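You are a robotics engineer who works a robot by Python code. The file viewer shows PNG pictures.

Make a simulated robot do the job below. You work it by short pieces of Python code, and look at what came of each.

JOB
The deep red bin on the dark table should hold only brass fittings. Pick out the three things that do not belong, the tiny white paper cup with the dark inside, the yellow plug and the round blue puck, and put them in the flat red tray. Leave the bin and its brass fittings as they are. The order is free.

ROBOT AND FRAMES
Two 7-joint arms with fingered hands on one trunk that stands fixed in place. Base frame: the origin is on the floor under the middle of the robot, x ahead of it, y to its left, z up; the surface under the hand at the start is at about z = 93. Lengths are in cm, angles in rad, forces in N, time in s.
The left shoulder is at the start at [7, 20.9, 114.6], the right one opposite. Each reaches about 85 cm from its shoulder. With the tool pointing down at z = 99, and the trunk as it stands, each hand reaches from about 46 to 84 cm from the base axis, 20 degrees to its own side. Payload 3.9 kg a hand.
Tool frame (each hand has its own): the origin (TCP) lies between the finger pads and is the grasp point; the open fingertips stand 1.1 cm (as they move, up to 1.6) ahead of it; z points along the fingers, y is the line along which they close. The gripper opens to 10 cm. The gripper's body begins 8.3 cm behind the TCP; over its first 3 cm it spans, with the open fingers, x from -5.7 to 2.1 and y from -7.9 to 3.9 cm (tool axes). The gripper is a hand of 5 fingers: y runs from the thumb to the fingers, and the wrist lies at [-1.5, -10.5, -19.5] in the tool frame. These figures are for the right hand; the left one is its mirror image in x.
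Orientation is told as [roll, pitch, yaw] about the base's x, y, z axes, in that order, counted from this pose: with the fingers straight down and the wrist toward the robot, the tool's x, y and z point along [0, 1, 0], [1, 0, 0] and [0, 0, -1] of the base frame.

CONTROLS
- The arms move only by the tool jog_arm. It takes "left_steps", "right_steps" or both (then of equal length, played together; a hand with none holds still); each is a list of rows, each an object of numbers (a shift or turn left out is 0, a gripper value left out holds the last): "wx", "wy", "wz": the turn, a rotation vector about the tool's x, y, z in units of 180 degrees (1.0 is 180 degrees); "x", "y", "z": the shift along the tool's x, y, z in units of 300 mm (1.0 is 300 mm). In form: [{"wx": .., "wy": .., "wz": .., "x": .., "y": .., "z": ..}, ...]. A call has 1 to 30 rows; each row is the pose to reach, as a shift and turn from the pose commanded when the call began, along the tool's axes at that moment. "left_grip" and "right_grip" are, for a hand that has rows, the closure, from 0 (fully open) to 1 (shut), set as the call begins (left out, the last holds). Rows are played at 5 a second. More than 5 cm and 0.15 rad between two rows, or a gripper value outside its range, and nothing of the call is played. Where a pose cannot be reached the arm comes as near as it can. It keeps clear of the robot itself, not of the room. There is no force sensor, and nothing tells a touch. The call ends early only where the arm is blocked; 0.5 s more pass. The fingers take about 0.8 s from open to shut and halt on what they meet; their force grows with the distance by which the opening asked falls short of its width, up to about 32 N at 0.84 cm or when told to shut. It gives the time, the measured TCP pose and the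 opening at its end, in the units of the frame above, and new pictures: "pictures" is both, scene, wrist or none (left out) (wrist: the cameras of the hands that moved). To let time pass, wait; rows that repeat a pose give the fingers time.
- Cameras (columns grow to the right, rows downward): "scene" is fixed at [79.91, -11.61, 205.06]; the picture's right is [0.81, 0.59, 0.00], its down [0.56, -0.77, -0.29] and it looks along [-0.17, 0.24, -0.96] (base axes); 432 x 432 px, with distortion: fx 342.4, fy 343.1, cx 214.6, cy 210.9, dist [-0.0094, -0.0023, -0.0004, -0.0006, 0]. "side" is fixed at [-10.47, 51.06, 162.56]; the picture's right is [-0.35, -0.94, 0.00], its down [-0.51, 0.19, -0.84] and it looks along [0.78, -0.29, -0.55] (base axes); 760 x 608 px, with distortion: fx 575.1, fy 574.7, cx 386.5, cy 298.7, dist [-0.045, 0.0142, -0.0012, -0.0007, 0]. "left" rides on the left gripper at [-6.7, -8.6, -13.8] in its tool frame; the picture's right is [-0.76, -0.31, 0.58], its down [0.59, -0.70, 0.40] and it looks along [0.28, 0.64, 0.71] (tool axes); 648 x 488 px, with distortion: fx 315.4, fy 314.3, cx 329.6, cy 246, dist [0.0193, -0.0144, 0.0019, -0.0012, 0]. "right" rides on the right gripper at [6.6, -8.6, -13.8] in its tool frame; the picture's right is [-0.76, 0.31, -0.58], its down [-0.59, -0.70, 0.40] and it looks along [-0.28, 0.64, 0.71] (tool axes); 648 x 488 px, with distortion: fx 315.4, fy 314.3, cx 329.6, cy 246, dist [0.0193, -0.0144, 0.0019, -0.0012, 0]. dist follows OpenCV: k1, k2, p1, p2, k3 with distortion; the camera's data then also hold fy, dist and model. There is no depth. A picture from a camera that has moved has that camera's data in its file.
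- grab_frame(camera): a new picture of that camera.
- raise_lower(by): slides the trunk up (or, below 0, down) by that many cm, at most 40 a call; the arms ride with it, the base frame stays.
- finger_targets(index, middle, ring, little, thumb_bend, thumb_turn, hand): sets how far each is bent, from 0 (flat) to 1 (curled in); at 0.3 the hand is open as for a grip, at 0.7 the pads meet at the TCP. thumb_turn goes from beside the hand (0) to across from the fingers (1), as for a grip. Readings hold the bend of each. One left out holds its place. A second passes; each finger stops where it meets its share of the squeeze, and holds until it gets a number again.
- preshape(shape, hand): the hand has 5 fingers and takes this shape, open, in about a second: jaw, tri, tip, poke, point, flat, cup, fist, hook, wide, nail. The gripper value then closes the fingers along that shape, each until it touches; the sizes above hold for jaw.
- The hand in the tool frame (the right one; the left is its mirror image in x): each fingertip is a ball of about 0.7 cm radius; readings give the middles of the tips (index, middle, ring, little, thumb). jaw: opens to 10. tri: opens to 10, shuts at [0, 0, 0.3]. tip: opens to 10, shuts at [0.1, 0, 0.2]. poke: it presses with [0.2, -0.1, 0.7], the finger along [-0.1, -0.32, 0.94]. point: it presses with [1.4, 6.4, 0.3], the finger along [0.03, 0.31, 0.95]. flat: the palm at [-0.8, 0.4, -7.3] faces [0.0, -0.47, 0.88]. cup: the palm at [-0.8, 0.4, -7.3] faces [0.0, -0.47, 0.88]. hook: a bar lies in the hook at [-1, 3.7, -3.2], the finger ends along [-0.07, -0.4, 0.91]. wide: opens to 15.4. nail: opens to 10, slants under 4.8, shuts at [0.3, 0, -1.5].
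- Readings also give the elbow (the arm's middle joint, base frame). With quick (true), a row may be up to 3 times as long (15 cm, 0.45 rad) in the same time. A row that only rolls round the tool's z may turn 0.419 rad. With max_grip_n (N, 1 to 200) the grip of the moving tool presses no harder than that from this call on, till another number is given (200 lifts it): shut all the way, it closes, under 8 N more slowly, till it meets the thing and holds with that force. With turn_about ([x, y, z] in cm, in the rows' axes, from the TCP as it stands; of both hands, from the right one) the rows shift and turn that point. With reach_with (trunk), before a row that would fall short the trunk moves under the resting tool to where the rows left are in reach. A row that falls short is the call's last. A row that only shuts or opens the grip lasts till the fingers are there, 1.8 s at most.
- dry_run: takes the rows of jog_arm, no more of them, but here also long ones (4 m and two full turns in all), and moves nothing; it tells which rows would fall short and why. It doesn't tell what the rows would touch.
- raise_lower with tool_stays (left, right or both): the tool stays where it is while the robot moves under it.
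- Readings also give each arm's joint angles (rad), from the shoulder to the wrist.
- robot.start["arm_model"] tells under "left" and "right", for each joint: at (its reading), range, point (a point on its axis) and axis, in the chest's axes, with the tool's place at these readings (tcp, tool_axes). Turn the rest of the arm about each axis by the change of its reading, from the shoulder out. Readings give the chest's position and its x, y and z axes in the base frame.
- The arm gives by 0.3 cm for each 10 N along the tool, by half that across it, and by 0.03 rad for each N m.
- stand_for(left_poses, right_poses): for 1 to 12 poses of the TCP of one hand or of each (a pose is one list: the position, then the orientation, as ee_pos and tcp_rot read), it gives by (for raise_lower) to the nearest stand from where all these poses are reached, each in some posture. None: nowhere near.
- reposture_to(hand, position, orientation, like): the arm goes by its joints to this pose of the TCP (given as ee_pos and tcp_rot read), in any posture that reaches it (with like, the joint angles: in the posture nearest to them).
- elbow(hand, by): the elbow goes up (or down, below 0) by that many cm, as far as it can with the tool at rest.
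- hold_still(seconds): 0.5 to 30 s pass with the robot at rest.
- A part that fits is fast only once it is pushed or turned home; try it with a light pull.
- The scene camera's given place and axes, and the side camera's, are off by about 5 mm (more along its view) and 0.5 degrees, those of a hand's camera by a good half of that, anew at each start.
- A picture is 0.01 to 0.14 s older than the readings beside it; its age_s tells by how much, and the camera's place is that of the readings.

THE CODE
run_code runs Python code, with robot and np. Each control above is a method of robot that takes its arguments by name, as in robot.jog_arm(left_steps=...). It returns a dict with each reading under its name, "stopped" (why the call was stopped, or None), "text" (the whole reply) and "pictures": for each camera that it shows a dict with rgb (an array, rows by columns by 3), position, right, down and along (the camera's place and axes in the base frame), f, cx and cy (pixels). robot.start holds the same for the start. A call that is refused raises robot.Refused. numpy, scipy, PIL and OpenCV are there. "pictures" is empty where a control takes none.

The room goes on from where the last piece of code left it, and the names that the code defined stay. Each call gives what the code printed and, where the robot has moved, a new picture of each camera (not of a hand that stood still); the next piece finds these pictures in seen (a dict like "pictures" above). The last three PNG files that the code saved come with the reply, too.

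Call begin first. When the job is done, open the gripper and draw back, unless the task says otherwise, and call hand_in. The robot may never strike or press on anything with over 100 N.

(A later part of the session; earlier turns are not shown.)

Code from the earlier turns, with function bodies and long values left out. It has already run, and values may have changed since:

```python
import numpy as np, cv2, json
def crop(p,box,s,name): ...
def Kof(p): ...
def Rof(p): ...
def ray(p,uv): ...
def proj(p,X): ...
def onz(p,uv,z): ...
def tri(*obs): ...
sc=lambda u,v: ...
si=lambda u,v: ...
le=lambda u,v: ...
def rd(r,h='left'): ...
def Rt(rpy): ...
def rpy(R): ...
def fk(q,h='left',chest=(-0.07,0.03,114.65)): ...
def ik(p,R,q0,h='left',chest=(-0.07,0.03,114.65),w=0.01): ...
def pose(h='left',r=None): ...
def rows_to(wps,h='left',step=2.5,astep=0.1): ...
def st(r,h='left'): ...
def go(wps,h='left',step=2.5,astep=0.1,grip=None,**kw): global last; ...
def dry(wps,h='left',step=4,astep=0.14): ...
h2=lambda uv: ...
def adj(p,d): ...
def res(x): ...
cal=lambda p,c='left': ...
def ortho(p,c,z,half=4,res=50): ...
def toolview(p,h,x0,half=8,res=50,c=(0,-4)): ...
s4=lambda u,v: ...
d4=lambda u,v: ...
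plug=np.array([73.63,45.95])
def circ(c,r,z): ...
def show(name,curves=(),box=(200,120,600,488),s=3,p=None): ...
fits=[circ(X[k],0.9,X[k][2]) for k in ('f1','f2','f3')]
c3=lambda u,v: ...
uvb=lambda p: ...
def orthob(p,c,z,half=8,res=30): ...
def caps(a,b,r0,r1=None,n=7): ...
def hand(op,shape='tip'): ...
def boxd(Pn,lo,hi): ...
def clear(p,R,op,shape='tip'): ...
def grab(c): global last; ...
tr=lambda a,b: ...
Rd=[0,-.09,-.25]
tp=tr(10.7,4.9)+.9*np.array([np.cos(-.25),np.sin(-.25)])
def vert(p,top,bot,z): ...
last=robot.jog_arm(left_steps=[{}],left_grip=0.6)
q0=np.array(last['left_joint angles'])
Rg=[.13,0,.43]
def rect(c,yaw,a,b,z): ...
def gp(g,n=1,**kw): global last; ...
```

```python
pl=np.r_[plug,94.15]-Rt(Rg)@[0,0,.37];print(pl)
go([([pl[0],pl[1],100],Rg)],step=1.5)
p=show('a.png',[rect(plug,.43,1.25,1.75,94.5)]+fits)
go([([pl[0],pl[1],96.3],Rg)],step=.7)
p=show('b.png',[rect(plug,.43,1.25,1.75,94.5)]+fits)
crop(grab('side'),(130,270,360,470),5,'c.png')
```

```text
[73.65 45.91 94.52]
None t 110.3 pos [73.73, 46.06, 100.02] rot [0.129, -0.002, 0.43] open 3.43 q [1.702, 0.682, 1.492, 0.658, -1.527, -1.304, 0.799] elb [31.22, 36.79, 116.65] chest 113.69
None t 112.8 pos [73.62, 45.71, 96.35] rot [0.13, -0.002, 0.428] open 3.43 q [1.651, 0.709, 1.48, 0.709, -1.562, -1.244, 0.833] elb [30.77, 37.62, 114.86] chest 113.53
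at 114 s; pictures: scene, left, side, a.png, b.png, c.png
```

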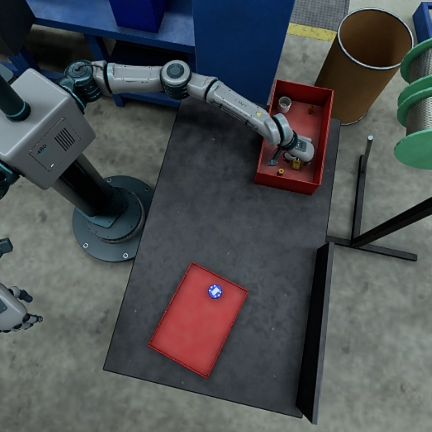

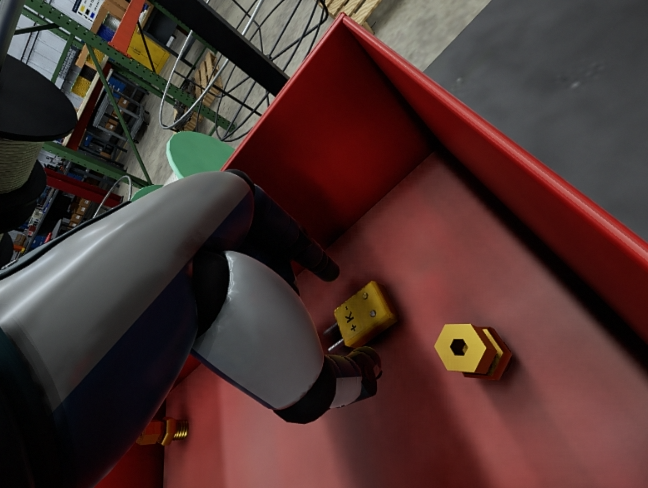

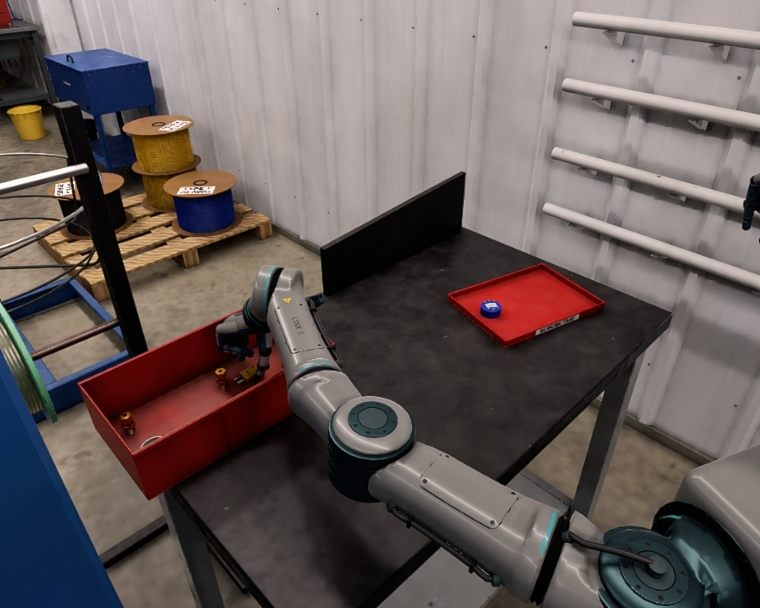

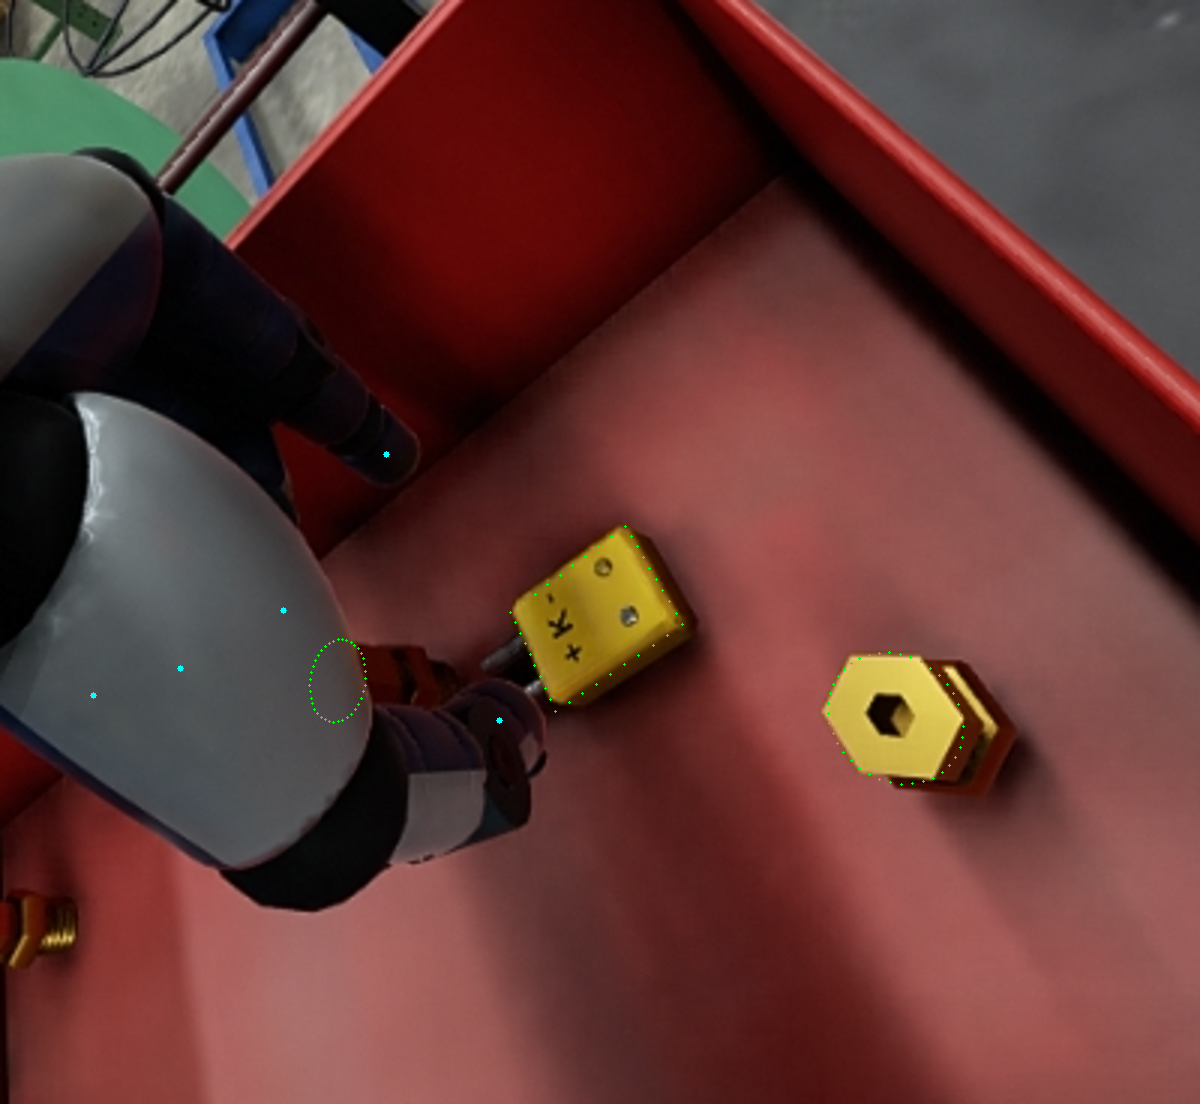

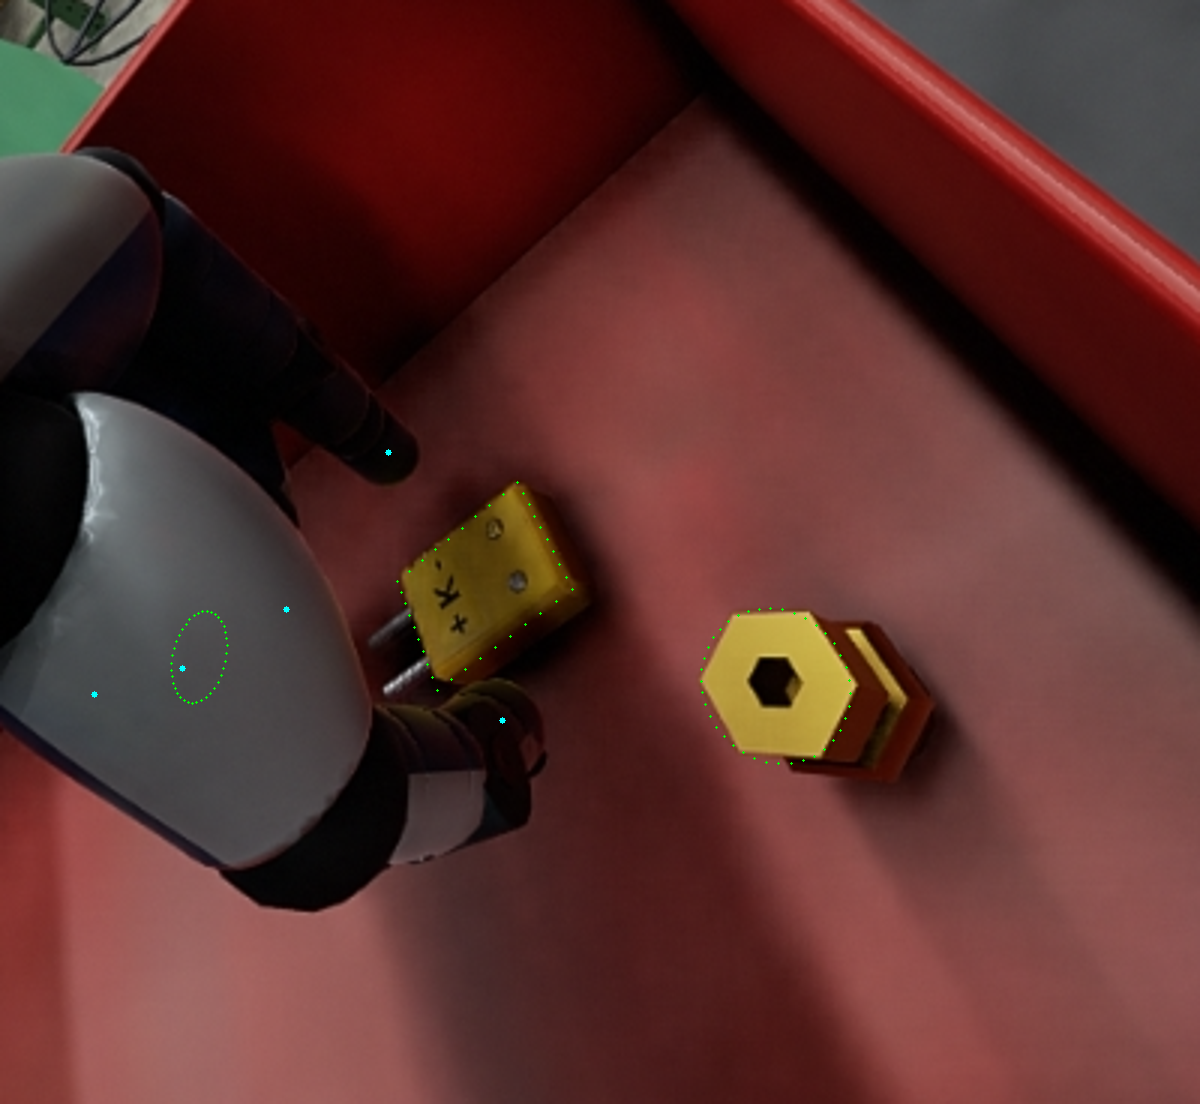

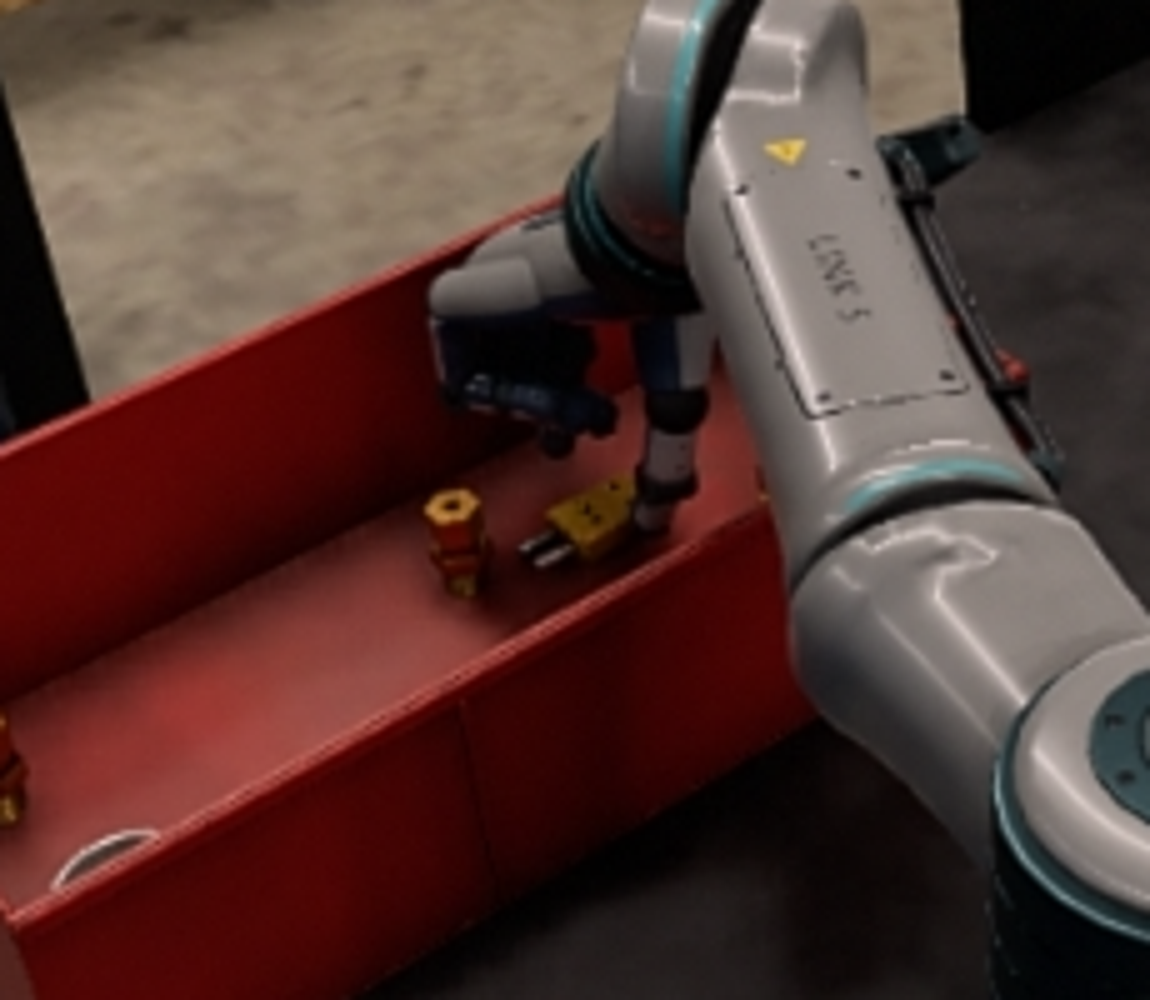

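```python
go([([pl[0],pl[1],95.0],Rg)],step=.4)
go([([pl[0],pl[1],94.52],Rg)]*2,step=.2)
p=show('b.png',[rect(plug,.43,1.25,1.75,94.4),rect(plug,.43,1.25,1.75,93.5)]+fits,box=(240,200,520,440),s=4);rd(last)
pp,RR=pose();print(pp+np.array(last['left_fingertips'])@RR.T)
crop(grab('side'),(130,270,360,470),5,'c.png')
```

```text
None t 117.2 pos [73.72, 46.04, 95.07] rot [0.13, -0.002, 0.428] open 3.43 q [1.632, 0.709, 1.466, 0.703, -1.566, -1.211, 0.826] elb [30.61, 37.53, 114.22] chest 113.53
None t 118.2 pos [73.54, 45.88, 94.62] rot [0.126, 0.007, 0.437] open 3.45 q [1.625, 0.7, 1.463, 0.691, -1.559, -1.213, 0.833] elb [30.74, 37.23, 114.25] chest 113.53
{'stopped': None, 'time_s': 118.2, 'left_ee_pos': [73.54, 45.88, 94.62], 'left_tcp_rot': [0.126, 0.007, 0.437], 'left_opening': 3.45, 'left_bend': [0.5, 0.91, 0.94, 0.96, 0.53, 1.0]}
   tips [[0.02, 2.92, 0.4], [0.91, -1.21, -3.27], [2.3, -1.58, -4.15], [3.32, -1.57, -4.89], [-0.08, -2.96, 0.37]]
[[76.15 47.18 94.21]
 [72.26 45.82 97.99]
 [71.39 46.82 99.04]
 [71.02 47.66 99.9 ]
 [70.87 44.6  94.26]]
at 119 s; pictures: scene, left, side, b.png, c.png
```

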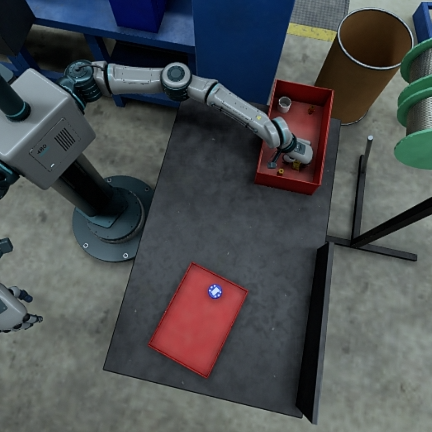

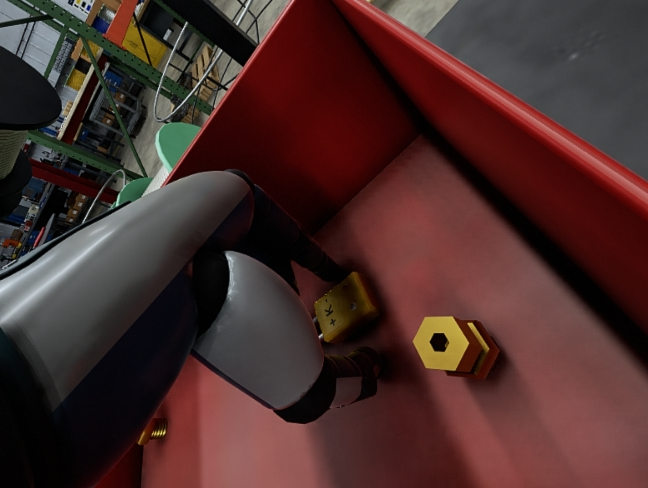

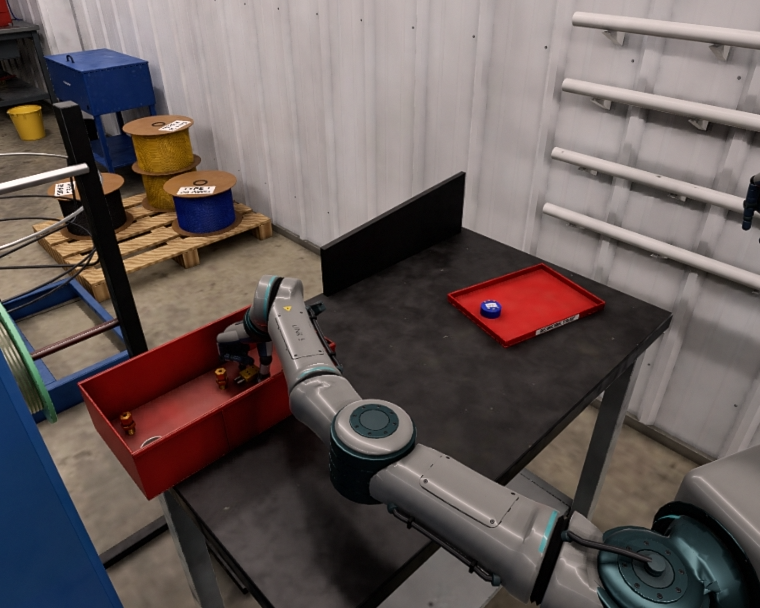

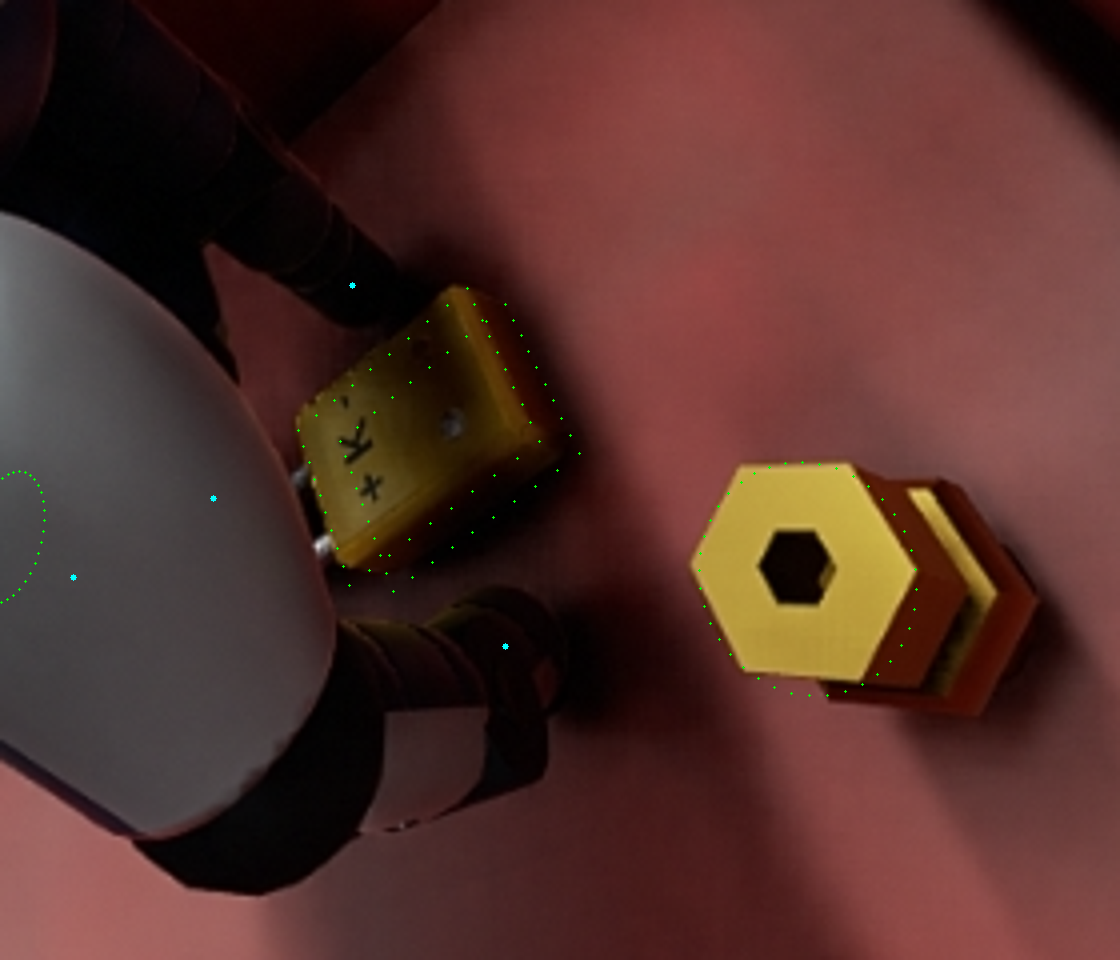

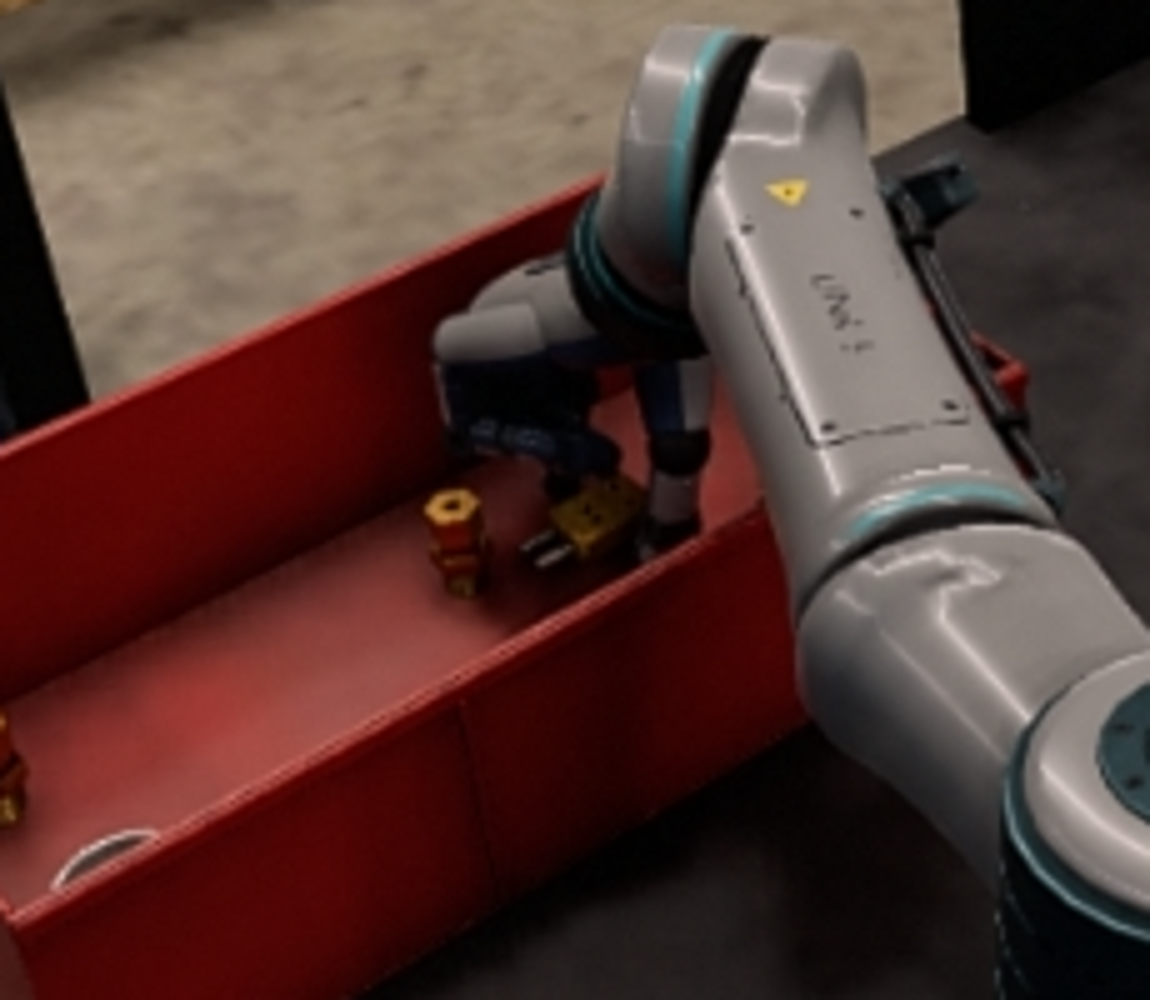

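```python
last=robot.jog_arm(left_steps=[dict(y=.12/30,z=.13/30)]*2);st(last)
gp(1,3,max_grip_n=6);st(last)
p=show('a.png',[rect(plug,.43,1.25,1.75,94.4)]+fits,box=(240,200,520,440),s=4)
pg=pose()[0];zg_plug=pg[2]
go([(pg+[0,0,2.5],Rg)],step=0.6)
p=show('b.png',[rect(plug,.43,1.25,1.75,96.9)]+fits,box=(240,200,520,440),s=4);rd(last)
crop(grab('side'),(130,270,360,470),5,'c.png')
```

```text
None t 121.8 pos [73.68, 45.88, 94.52] rot [0.126, 0.007, 0.437] open 3.45 q [1.623, 0.693, 1.463, 0.677, -1.555, -1.211, 0.824] elb [30.72, 36.87, 114.25] chest 113.53
1 123.6 1.89 [0.64, 0.96, 0.97, 1.0, 0.59, 1.0] [-0.11, 1.43, 0.29] [0.01, -2.27, 0.29]
None t 123.6 pos [73.69, 45.89, 94.53] rot [0.126, 0.007, 0.437] open 1.89 q [1.623, 0.691, 1.463, 0.672, -1.555, -1.21, 0.822] elb [30.93, 36.91, 114.41] chest 113.53
None t 125.1 pos [73.68, 45.9, 97.0] rot [0.132, -0.002, 0.427] open 1.85 q [1.669, 0.702, 1.456, 0.693, -1.538, -1.244, 0.819] elb [30.69, 37.14, 115.42] chest 113.53
{'stopped': None, 'time_s': 125.1, 'left_ee_pos': [73.68, 45.9, 97.0], 'left_tcp_rot': [0.132, -0.002, 0.427], 'left_opening': 1.85, 'left_bend': [0.64, 1.0, 1.0, 1.0, 0.59, 1.0]}
   tips [[-0.11, 1.43, 0.29], [0.77, -1.53, -4.84], [2.3, -1.89, -5.47], [3.25, -1.69, -6.25], [0.01, -2.27, 0.29]]
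at 125 s; pictures: scene, left, side, a.png, b.png, c.png
```

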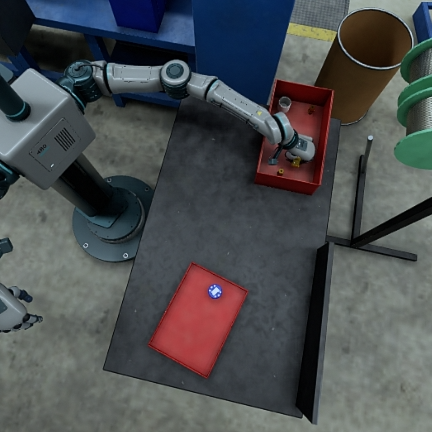

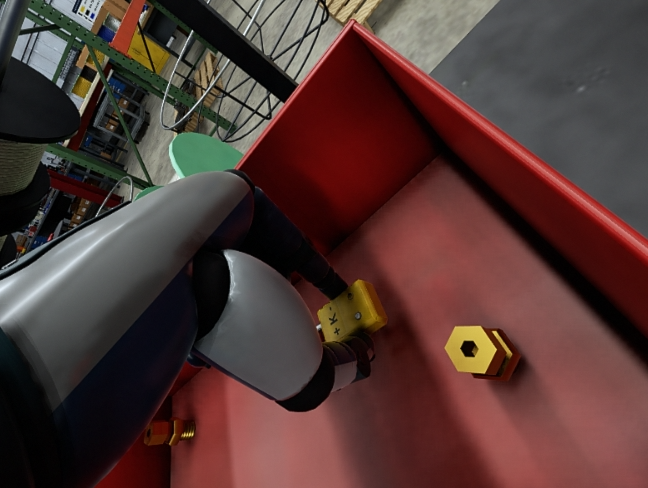

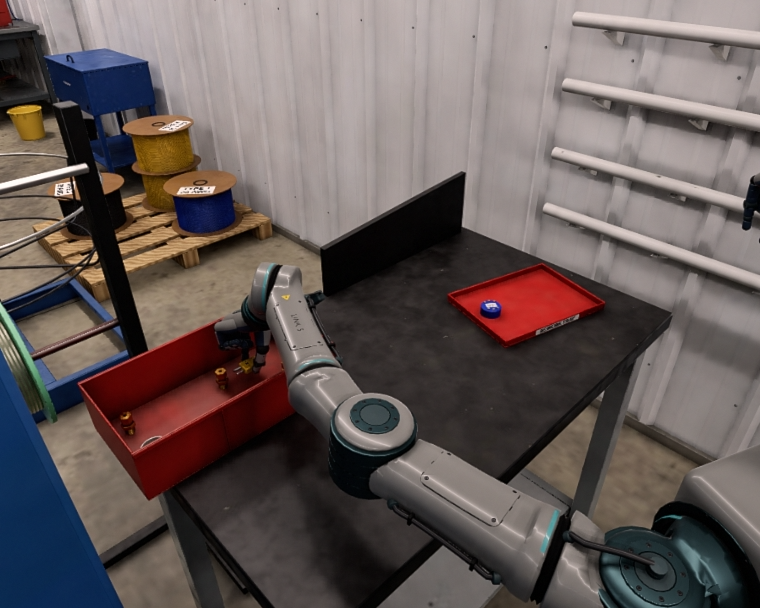

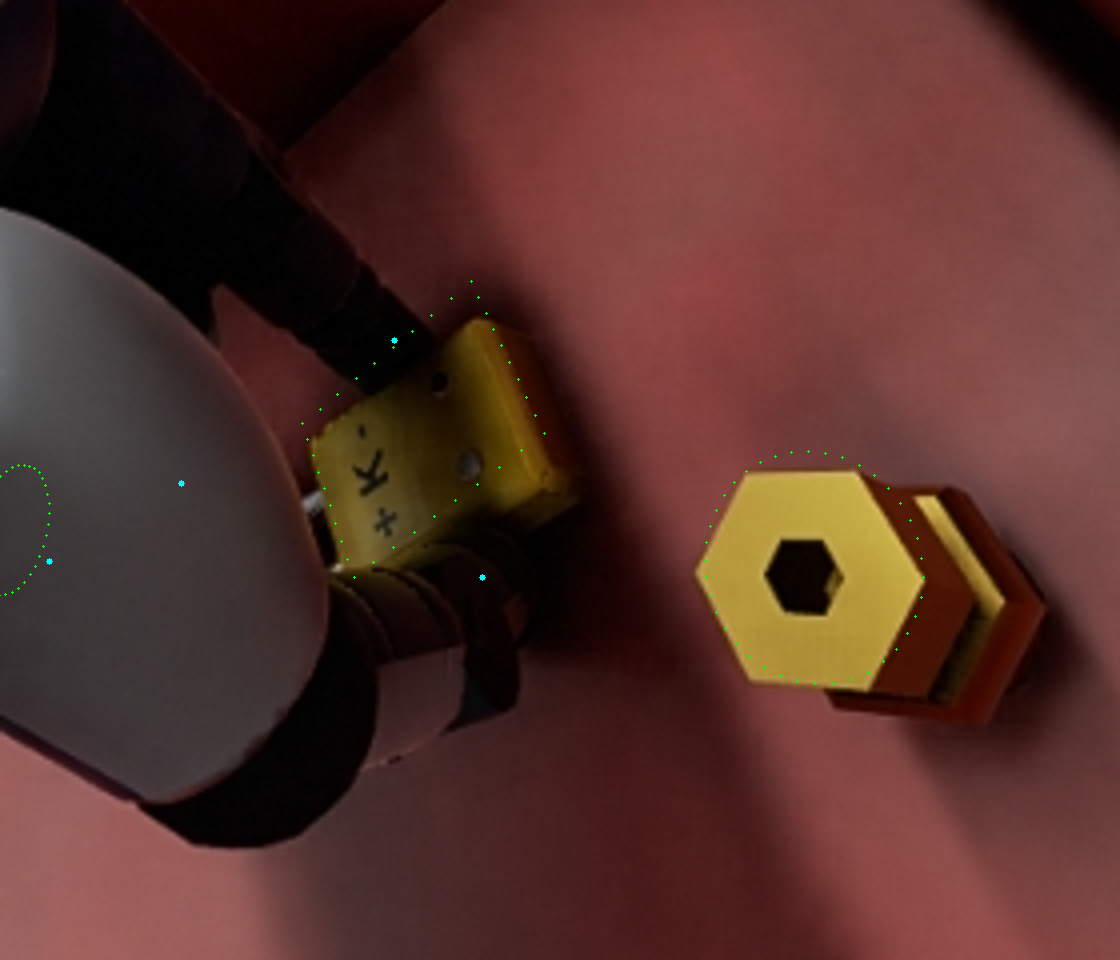

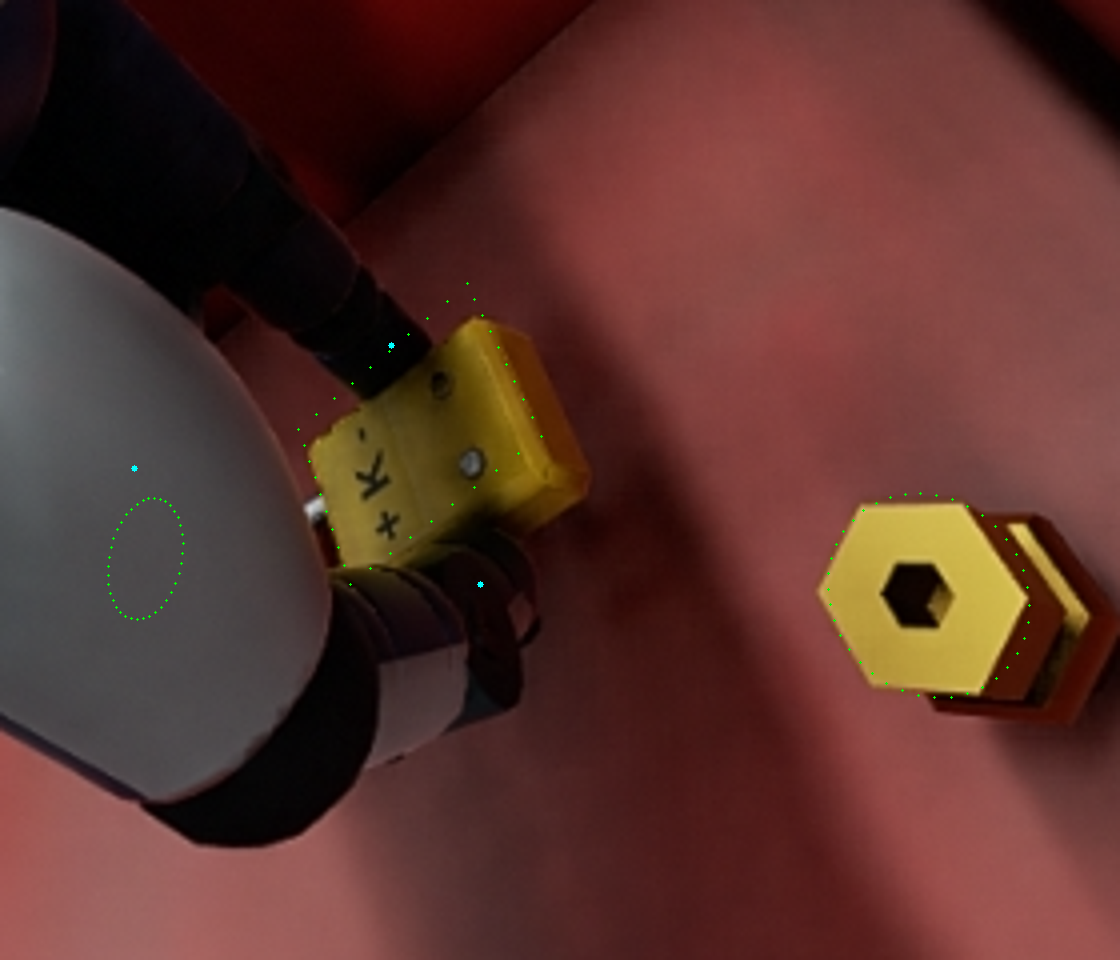

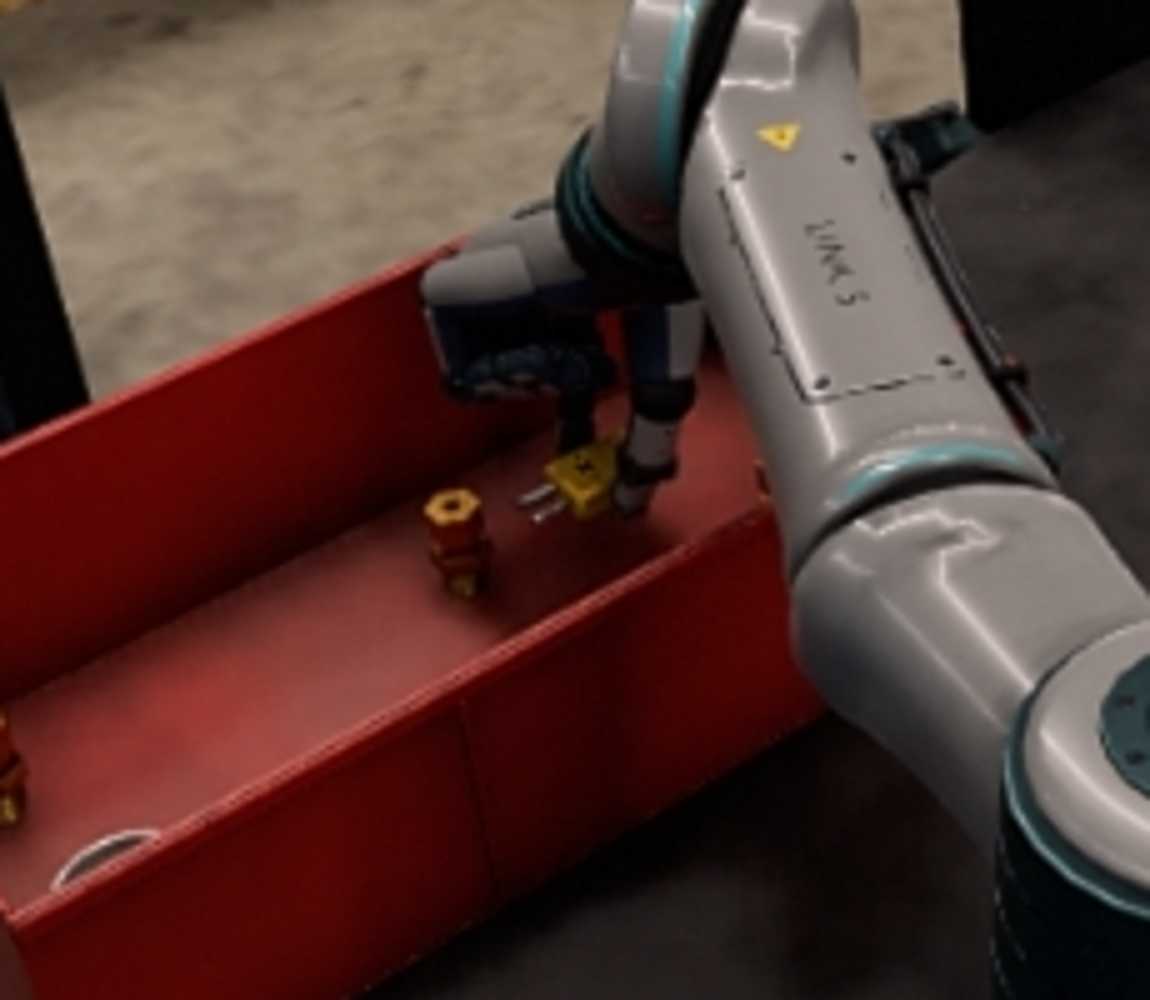

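```python
go([([73.3,45.7,101],Rg),([72,45.2,108.5],Rg)],step=1.2)
go([([69,25,108.5],[.13,0,.05]),([70,0,104],[.13,-.03,-.35])],step=2.2)
yw=-.5;Rd=[.13,-.05,yw];tp=tr(5.1,11.3)+.42*np.array([np.cos(yw),np.sin(yw)]);print(tp)
dry([([*tp,98],Rd),([*tp,94.6],Rd)],step=1.5)
p=show('a.png',[rect(tr(5.1,11.3),yw,1.25,1.75,93.3),circ(tr(10.7,4.9),2.17,95.3)],box=(200,100,648,488));rd(last)
```

```text
None t 127.7 pos [71.88, 45.22, 108.45] rot [0.132, -0.002, 0.427] open 1.85 q [1.854, 0.702, 1.497, 0.714, -1.454, -1.501, 0.846] elb [30.1, 37.22, 119.98] chest 113.51
None t 132.7 pos [70.28, -0.24, 104.04] rot [0.129, -0.029, -0.347] open 1.86 q [1.763, 0.264, 1.566, 1.098, -1.475, -1.368, 0.908] elb [34.8, 25.38, 118.66] chest 113.27
[ 72.12 -12.93]
every row is in reach
left fingertips at the last pose, as now bent (base frame): [[73.4, -13.5, 94.2], [70.7, -11.8, 99.4], [71.0, -10.4, 100.1], [71.5, -9.8, 101.0], [70.2, -11.7, 94.1]]
{'stopped': None, 'time_s': 132.7, 'left_ee_pos': [70.28, -0.24, 104.04], 'left_tcp_rot': [0.129, -0.029, -0.347], 'left_opening': 1.86, 'left_bend': [0.64, 1.0, 1.0, 1.0, 0.59, 1.0]}
   tips [[-0.11, 1.43, 0.29], [0.77, -1.53, -4.84], [2.3, -1.89, -5.47], [3.16, -1.68, -6.29], [0.01, -2.27, 0.29]]
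at 133 s; pictures: scene, left, side, a.png
```

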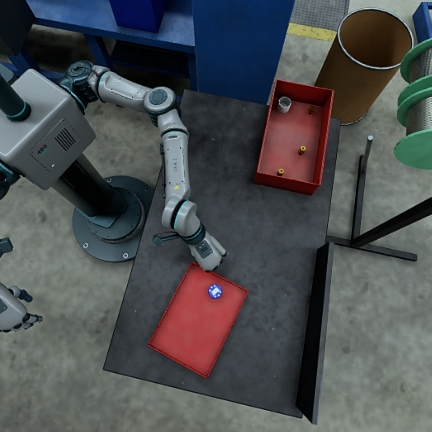

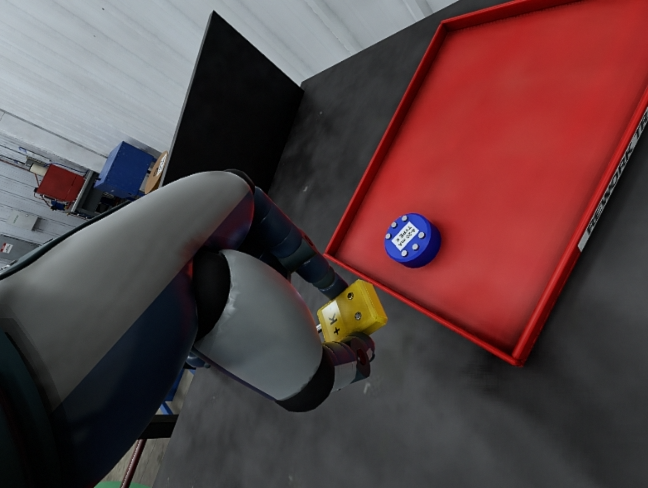

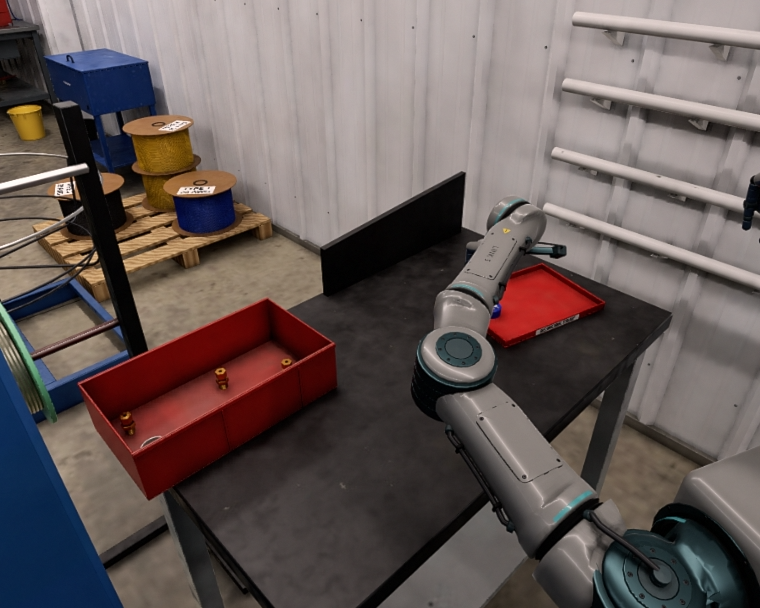

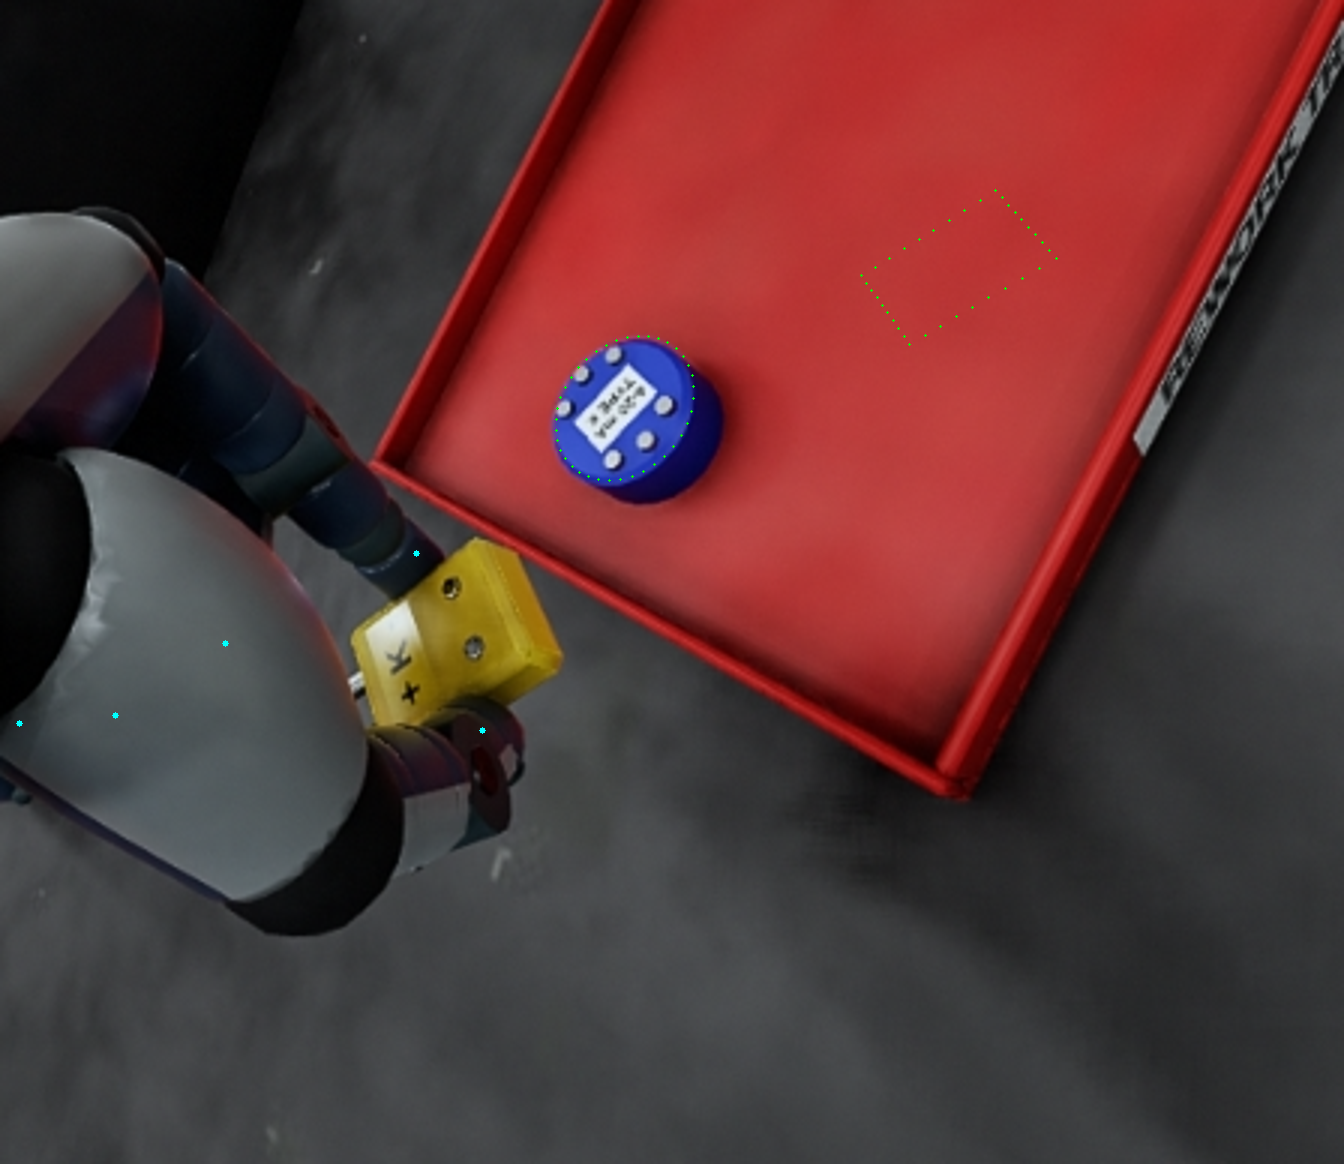

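```python
go([([*tp,99.5],Rd),([*tp,96.5],Rd)],step=1.3)
go([([*tp,94.65],Rd),([*tp,94.65],Rd)],step=0.35)
p=show('a.png',[rect(tr(5.1,11.3),yw,1.25,1.75,94.4)],box=(240,200,520,440),s=4);rd(last)
assert abs(pose()[0][2]-94.65)<.25
gp(.58,3)
go([([*tp,97.5],Rd),([tp[0]-2,tp[1]+3,103],Rd)],step=1.0)
p=show('b.png',[rect(tr(5.1,11.3),yw,1.25,1.75,94.4)])
```

```text
None t 136.0 pos [72.33, -12.8, 96.33] rot [0.131, -0.051, -0.495] open 1.88 q [1.614, -0.204, 1.529, 0.532, -1.527, -1.1, 0.599] elb [34.78, 12.31, 114.73] chest 113.86
None t 137.2 pos [72.09, -12.95, 94.77] rot [0.129, -0.05, -0.505] open 1.88 q [1.614, -0.194, 1.496, 0.557, -1.511, -1.08, 0.606] elb [34.69, 12.56, 113.87] chest 112.71
{'stopped': None, 'time_s': 137.2, 'left_ee_pos': [72.09, -12.95, 94.77], 'left_tcp_rot': [0.129, -0.05, -0.505], 'left_opening': 1.88, 'left_bend': [0.64, 1.0, 1.0, 1.0, 0.59, 1.0]}
   tips [[-0.11, 1.43, 0.29], [0.77, -1.53, -4.84], [2.3, -1.89, -5.47], [3.16, -1.68, -6.29], [0.01, -2.27, 0.29]]
0.58 138.9 4.28 [0.51, 0.92, 0.94, 0.96, 0.48, 1.0] [0.04, 2.74, 0.4] [0.08, -3.54, 0.36]
None t 141.4 pos [70.02, -9.97, 102.98] rot [0.131, -0.051, -0.495] open 3.8 q [1.744, 0.003, 1.564, 0.853, -1.463, -1.262, 0.75] elb [35.11, 18.07, 117.65] chest 112.94
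at 141 s; pictures: scene, left, side, a.png, b.png
```

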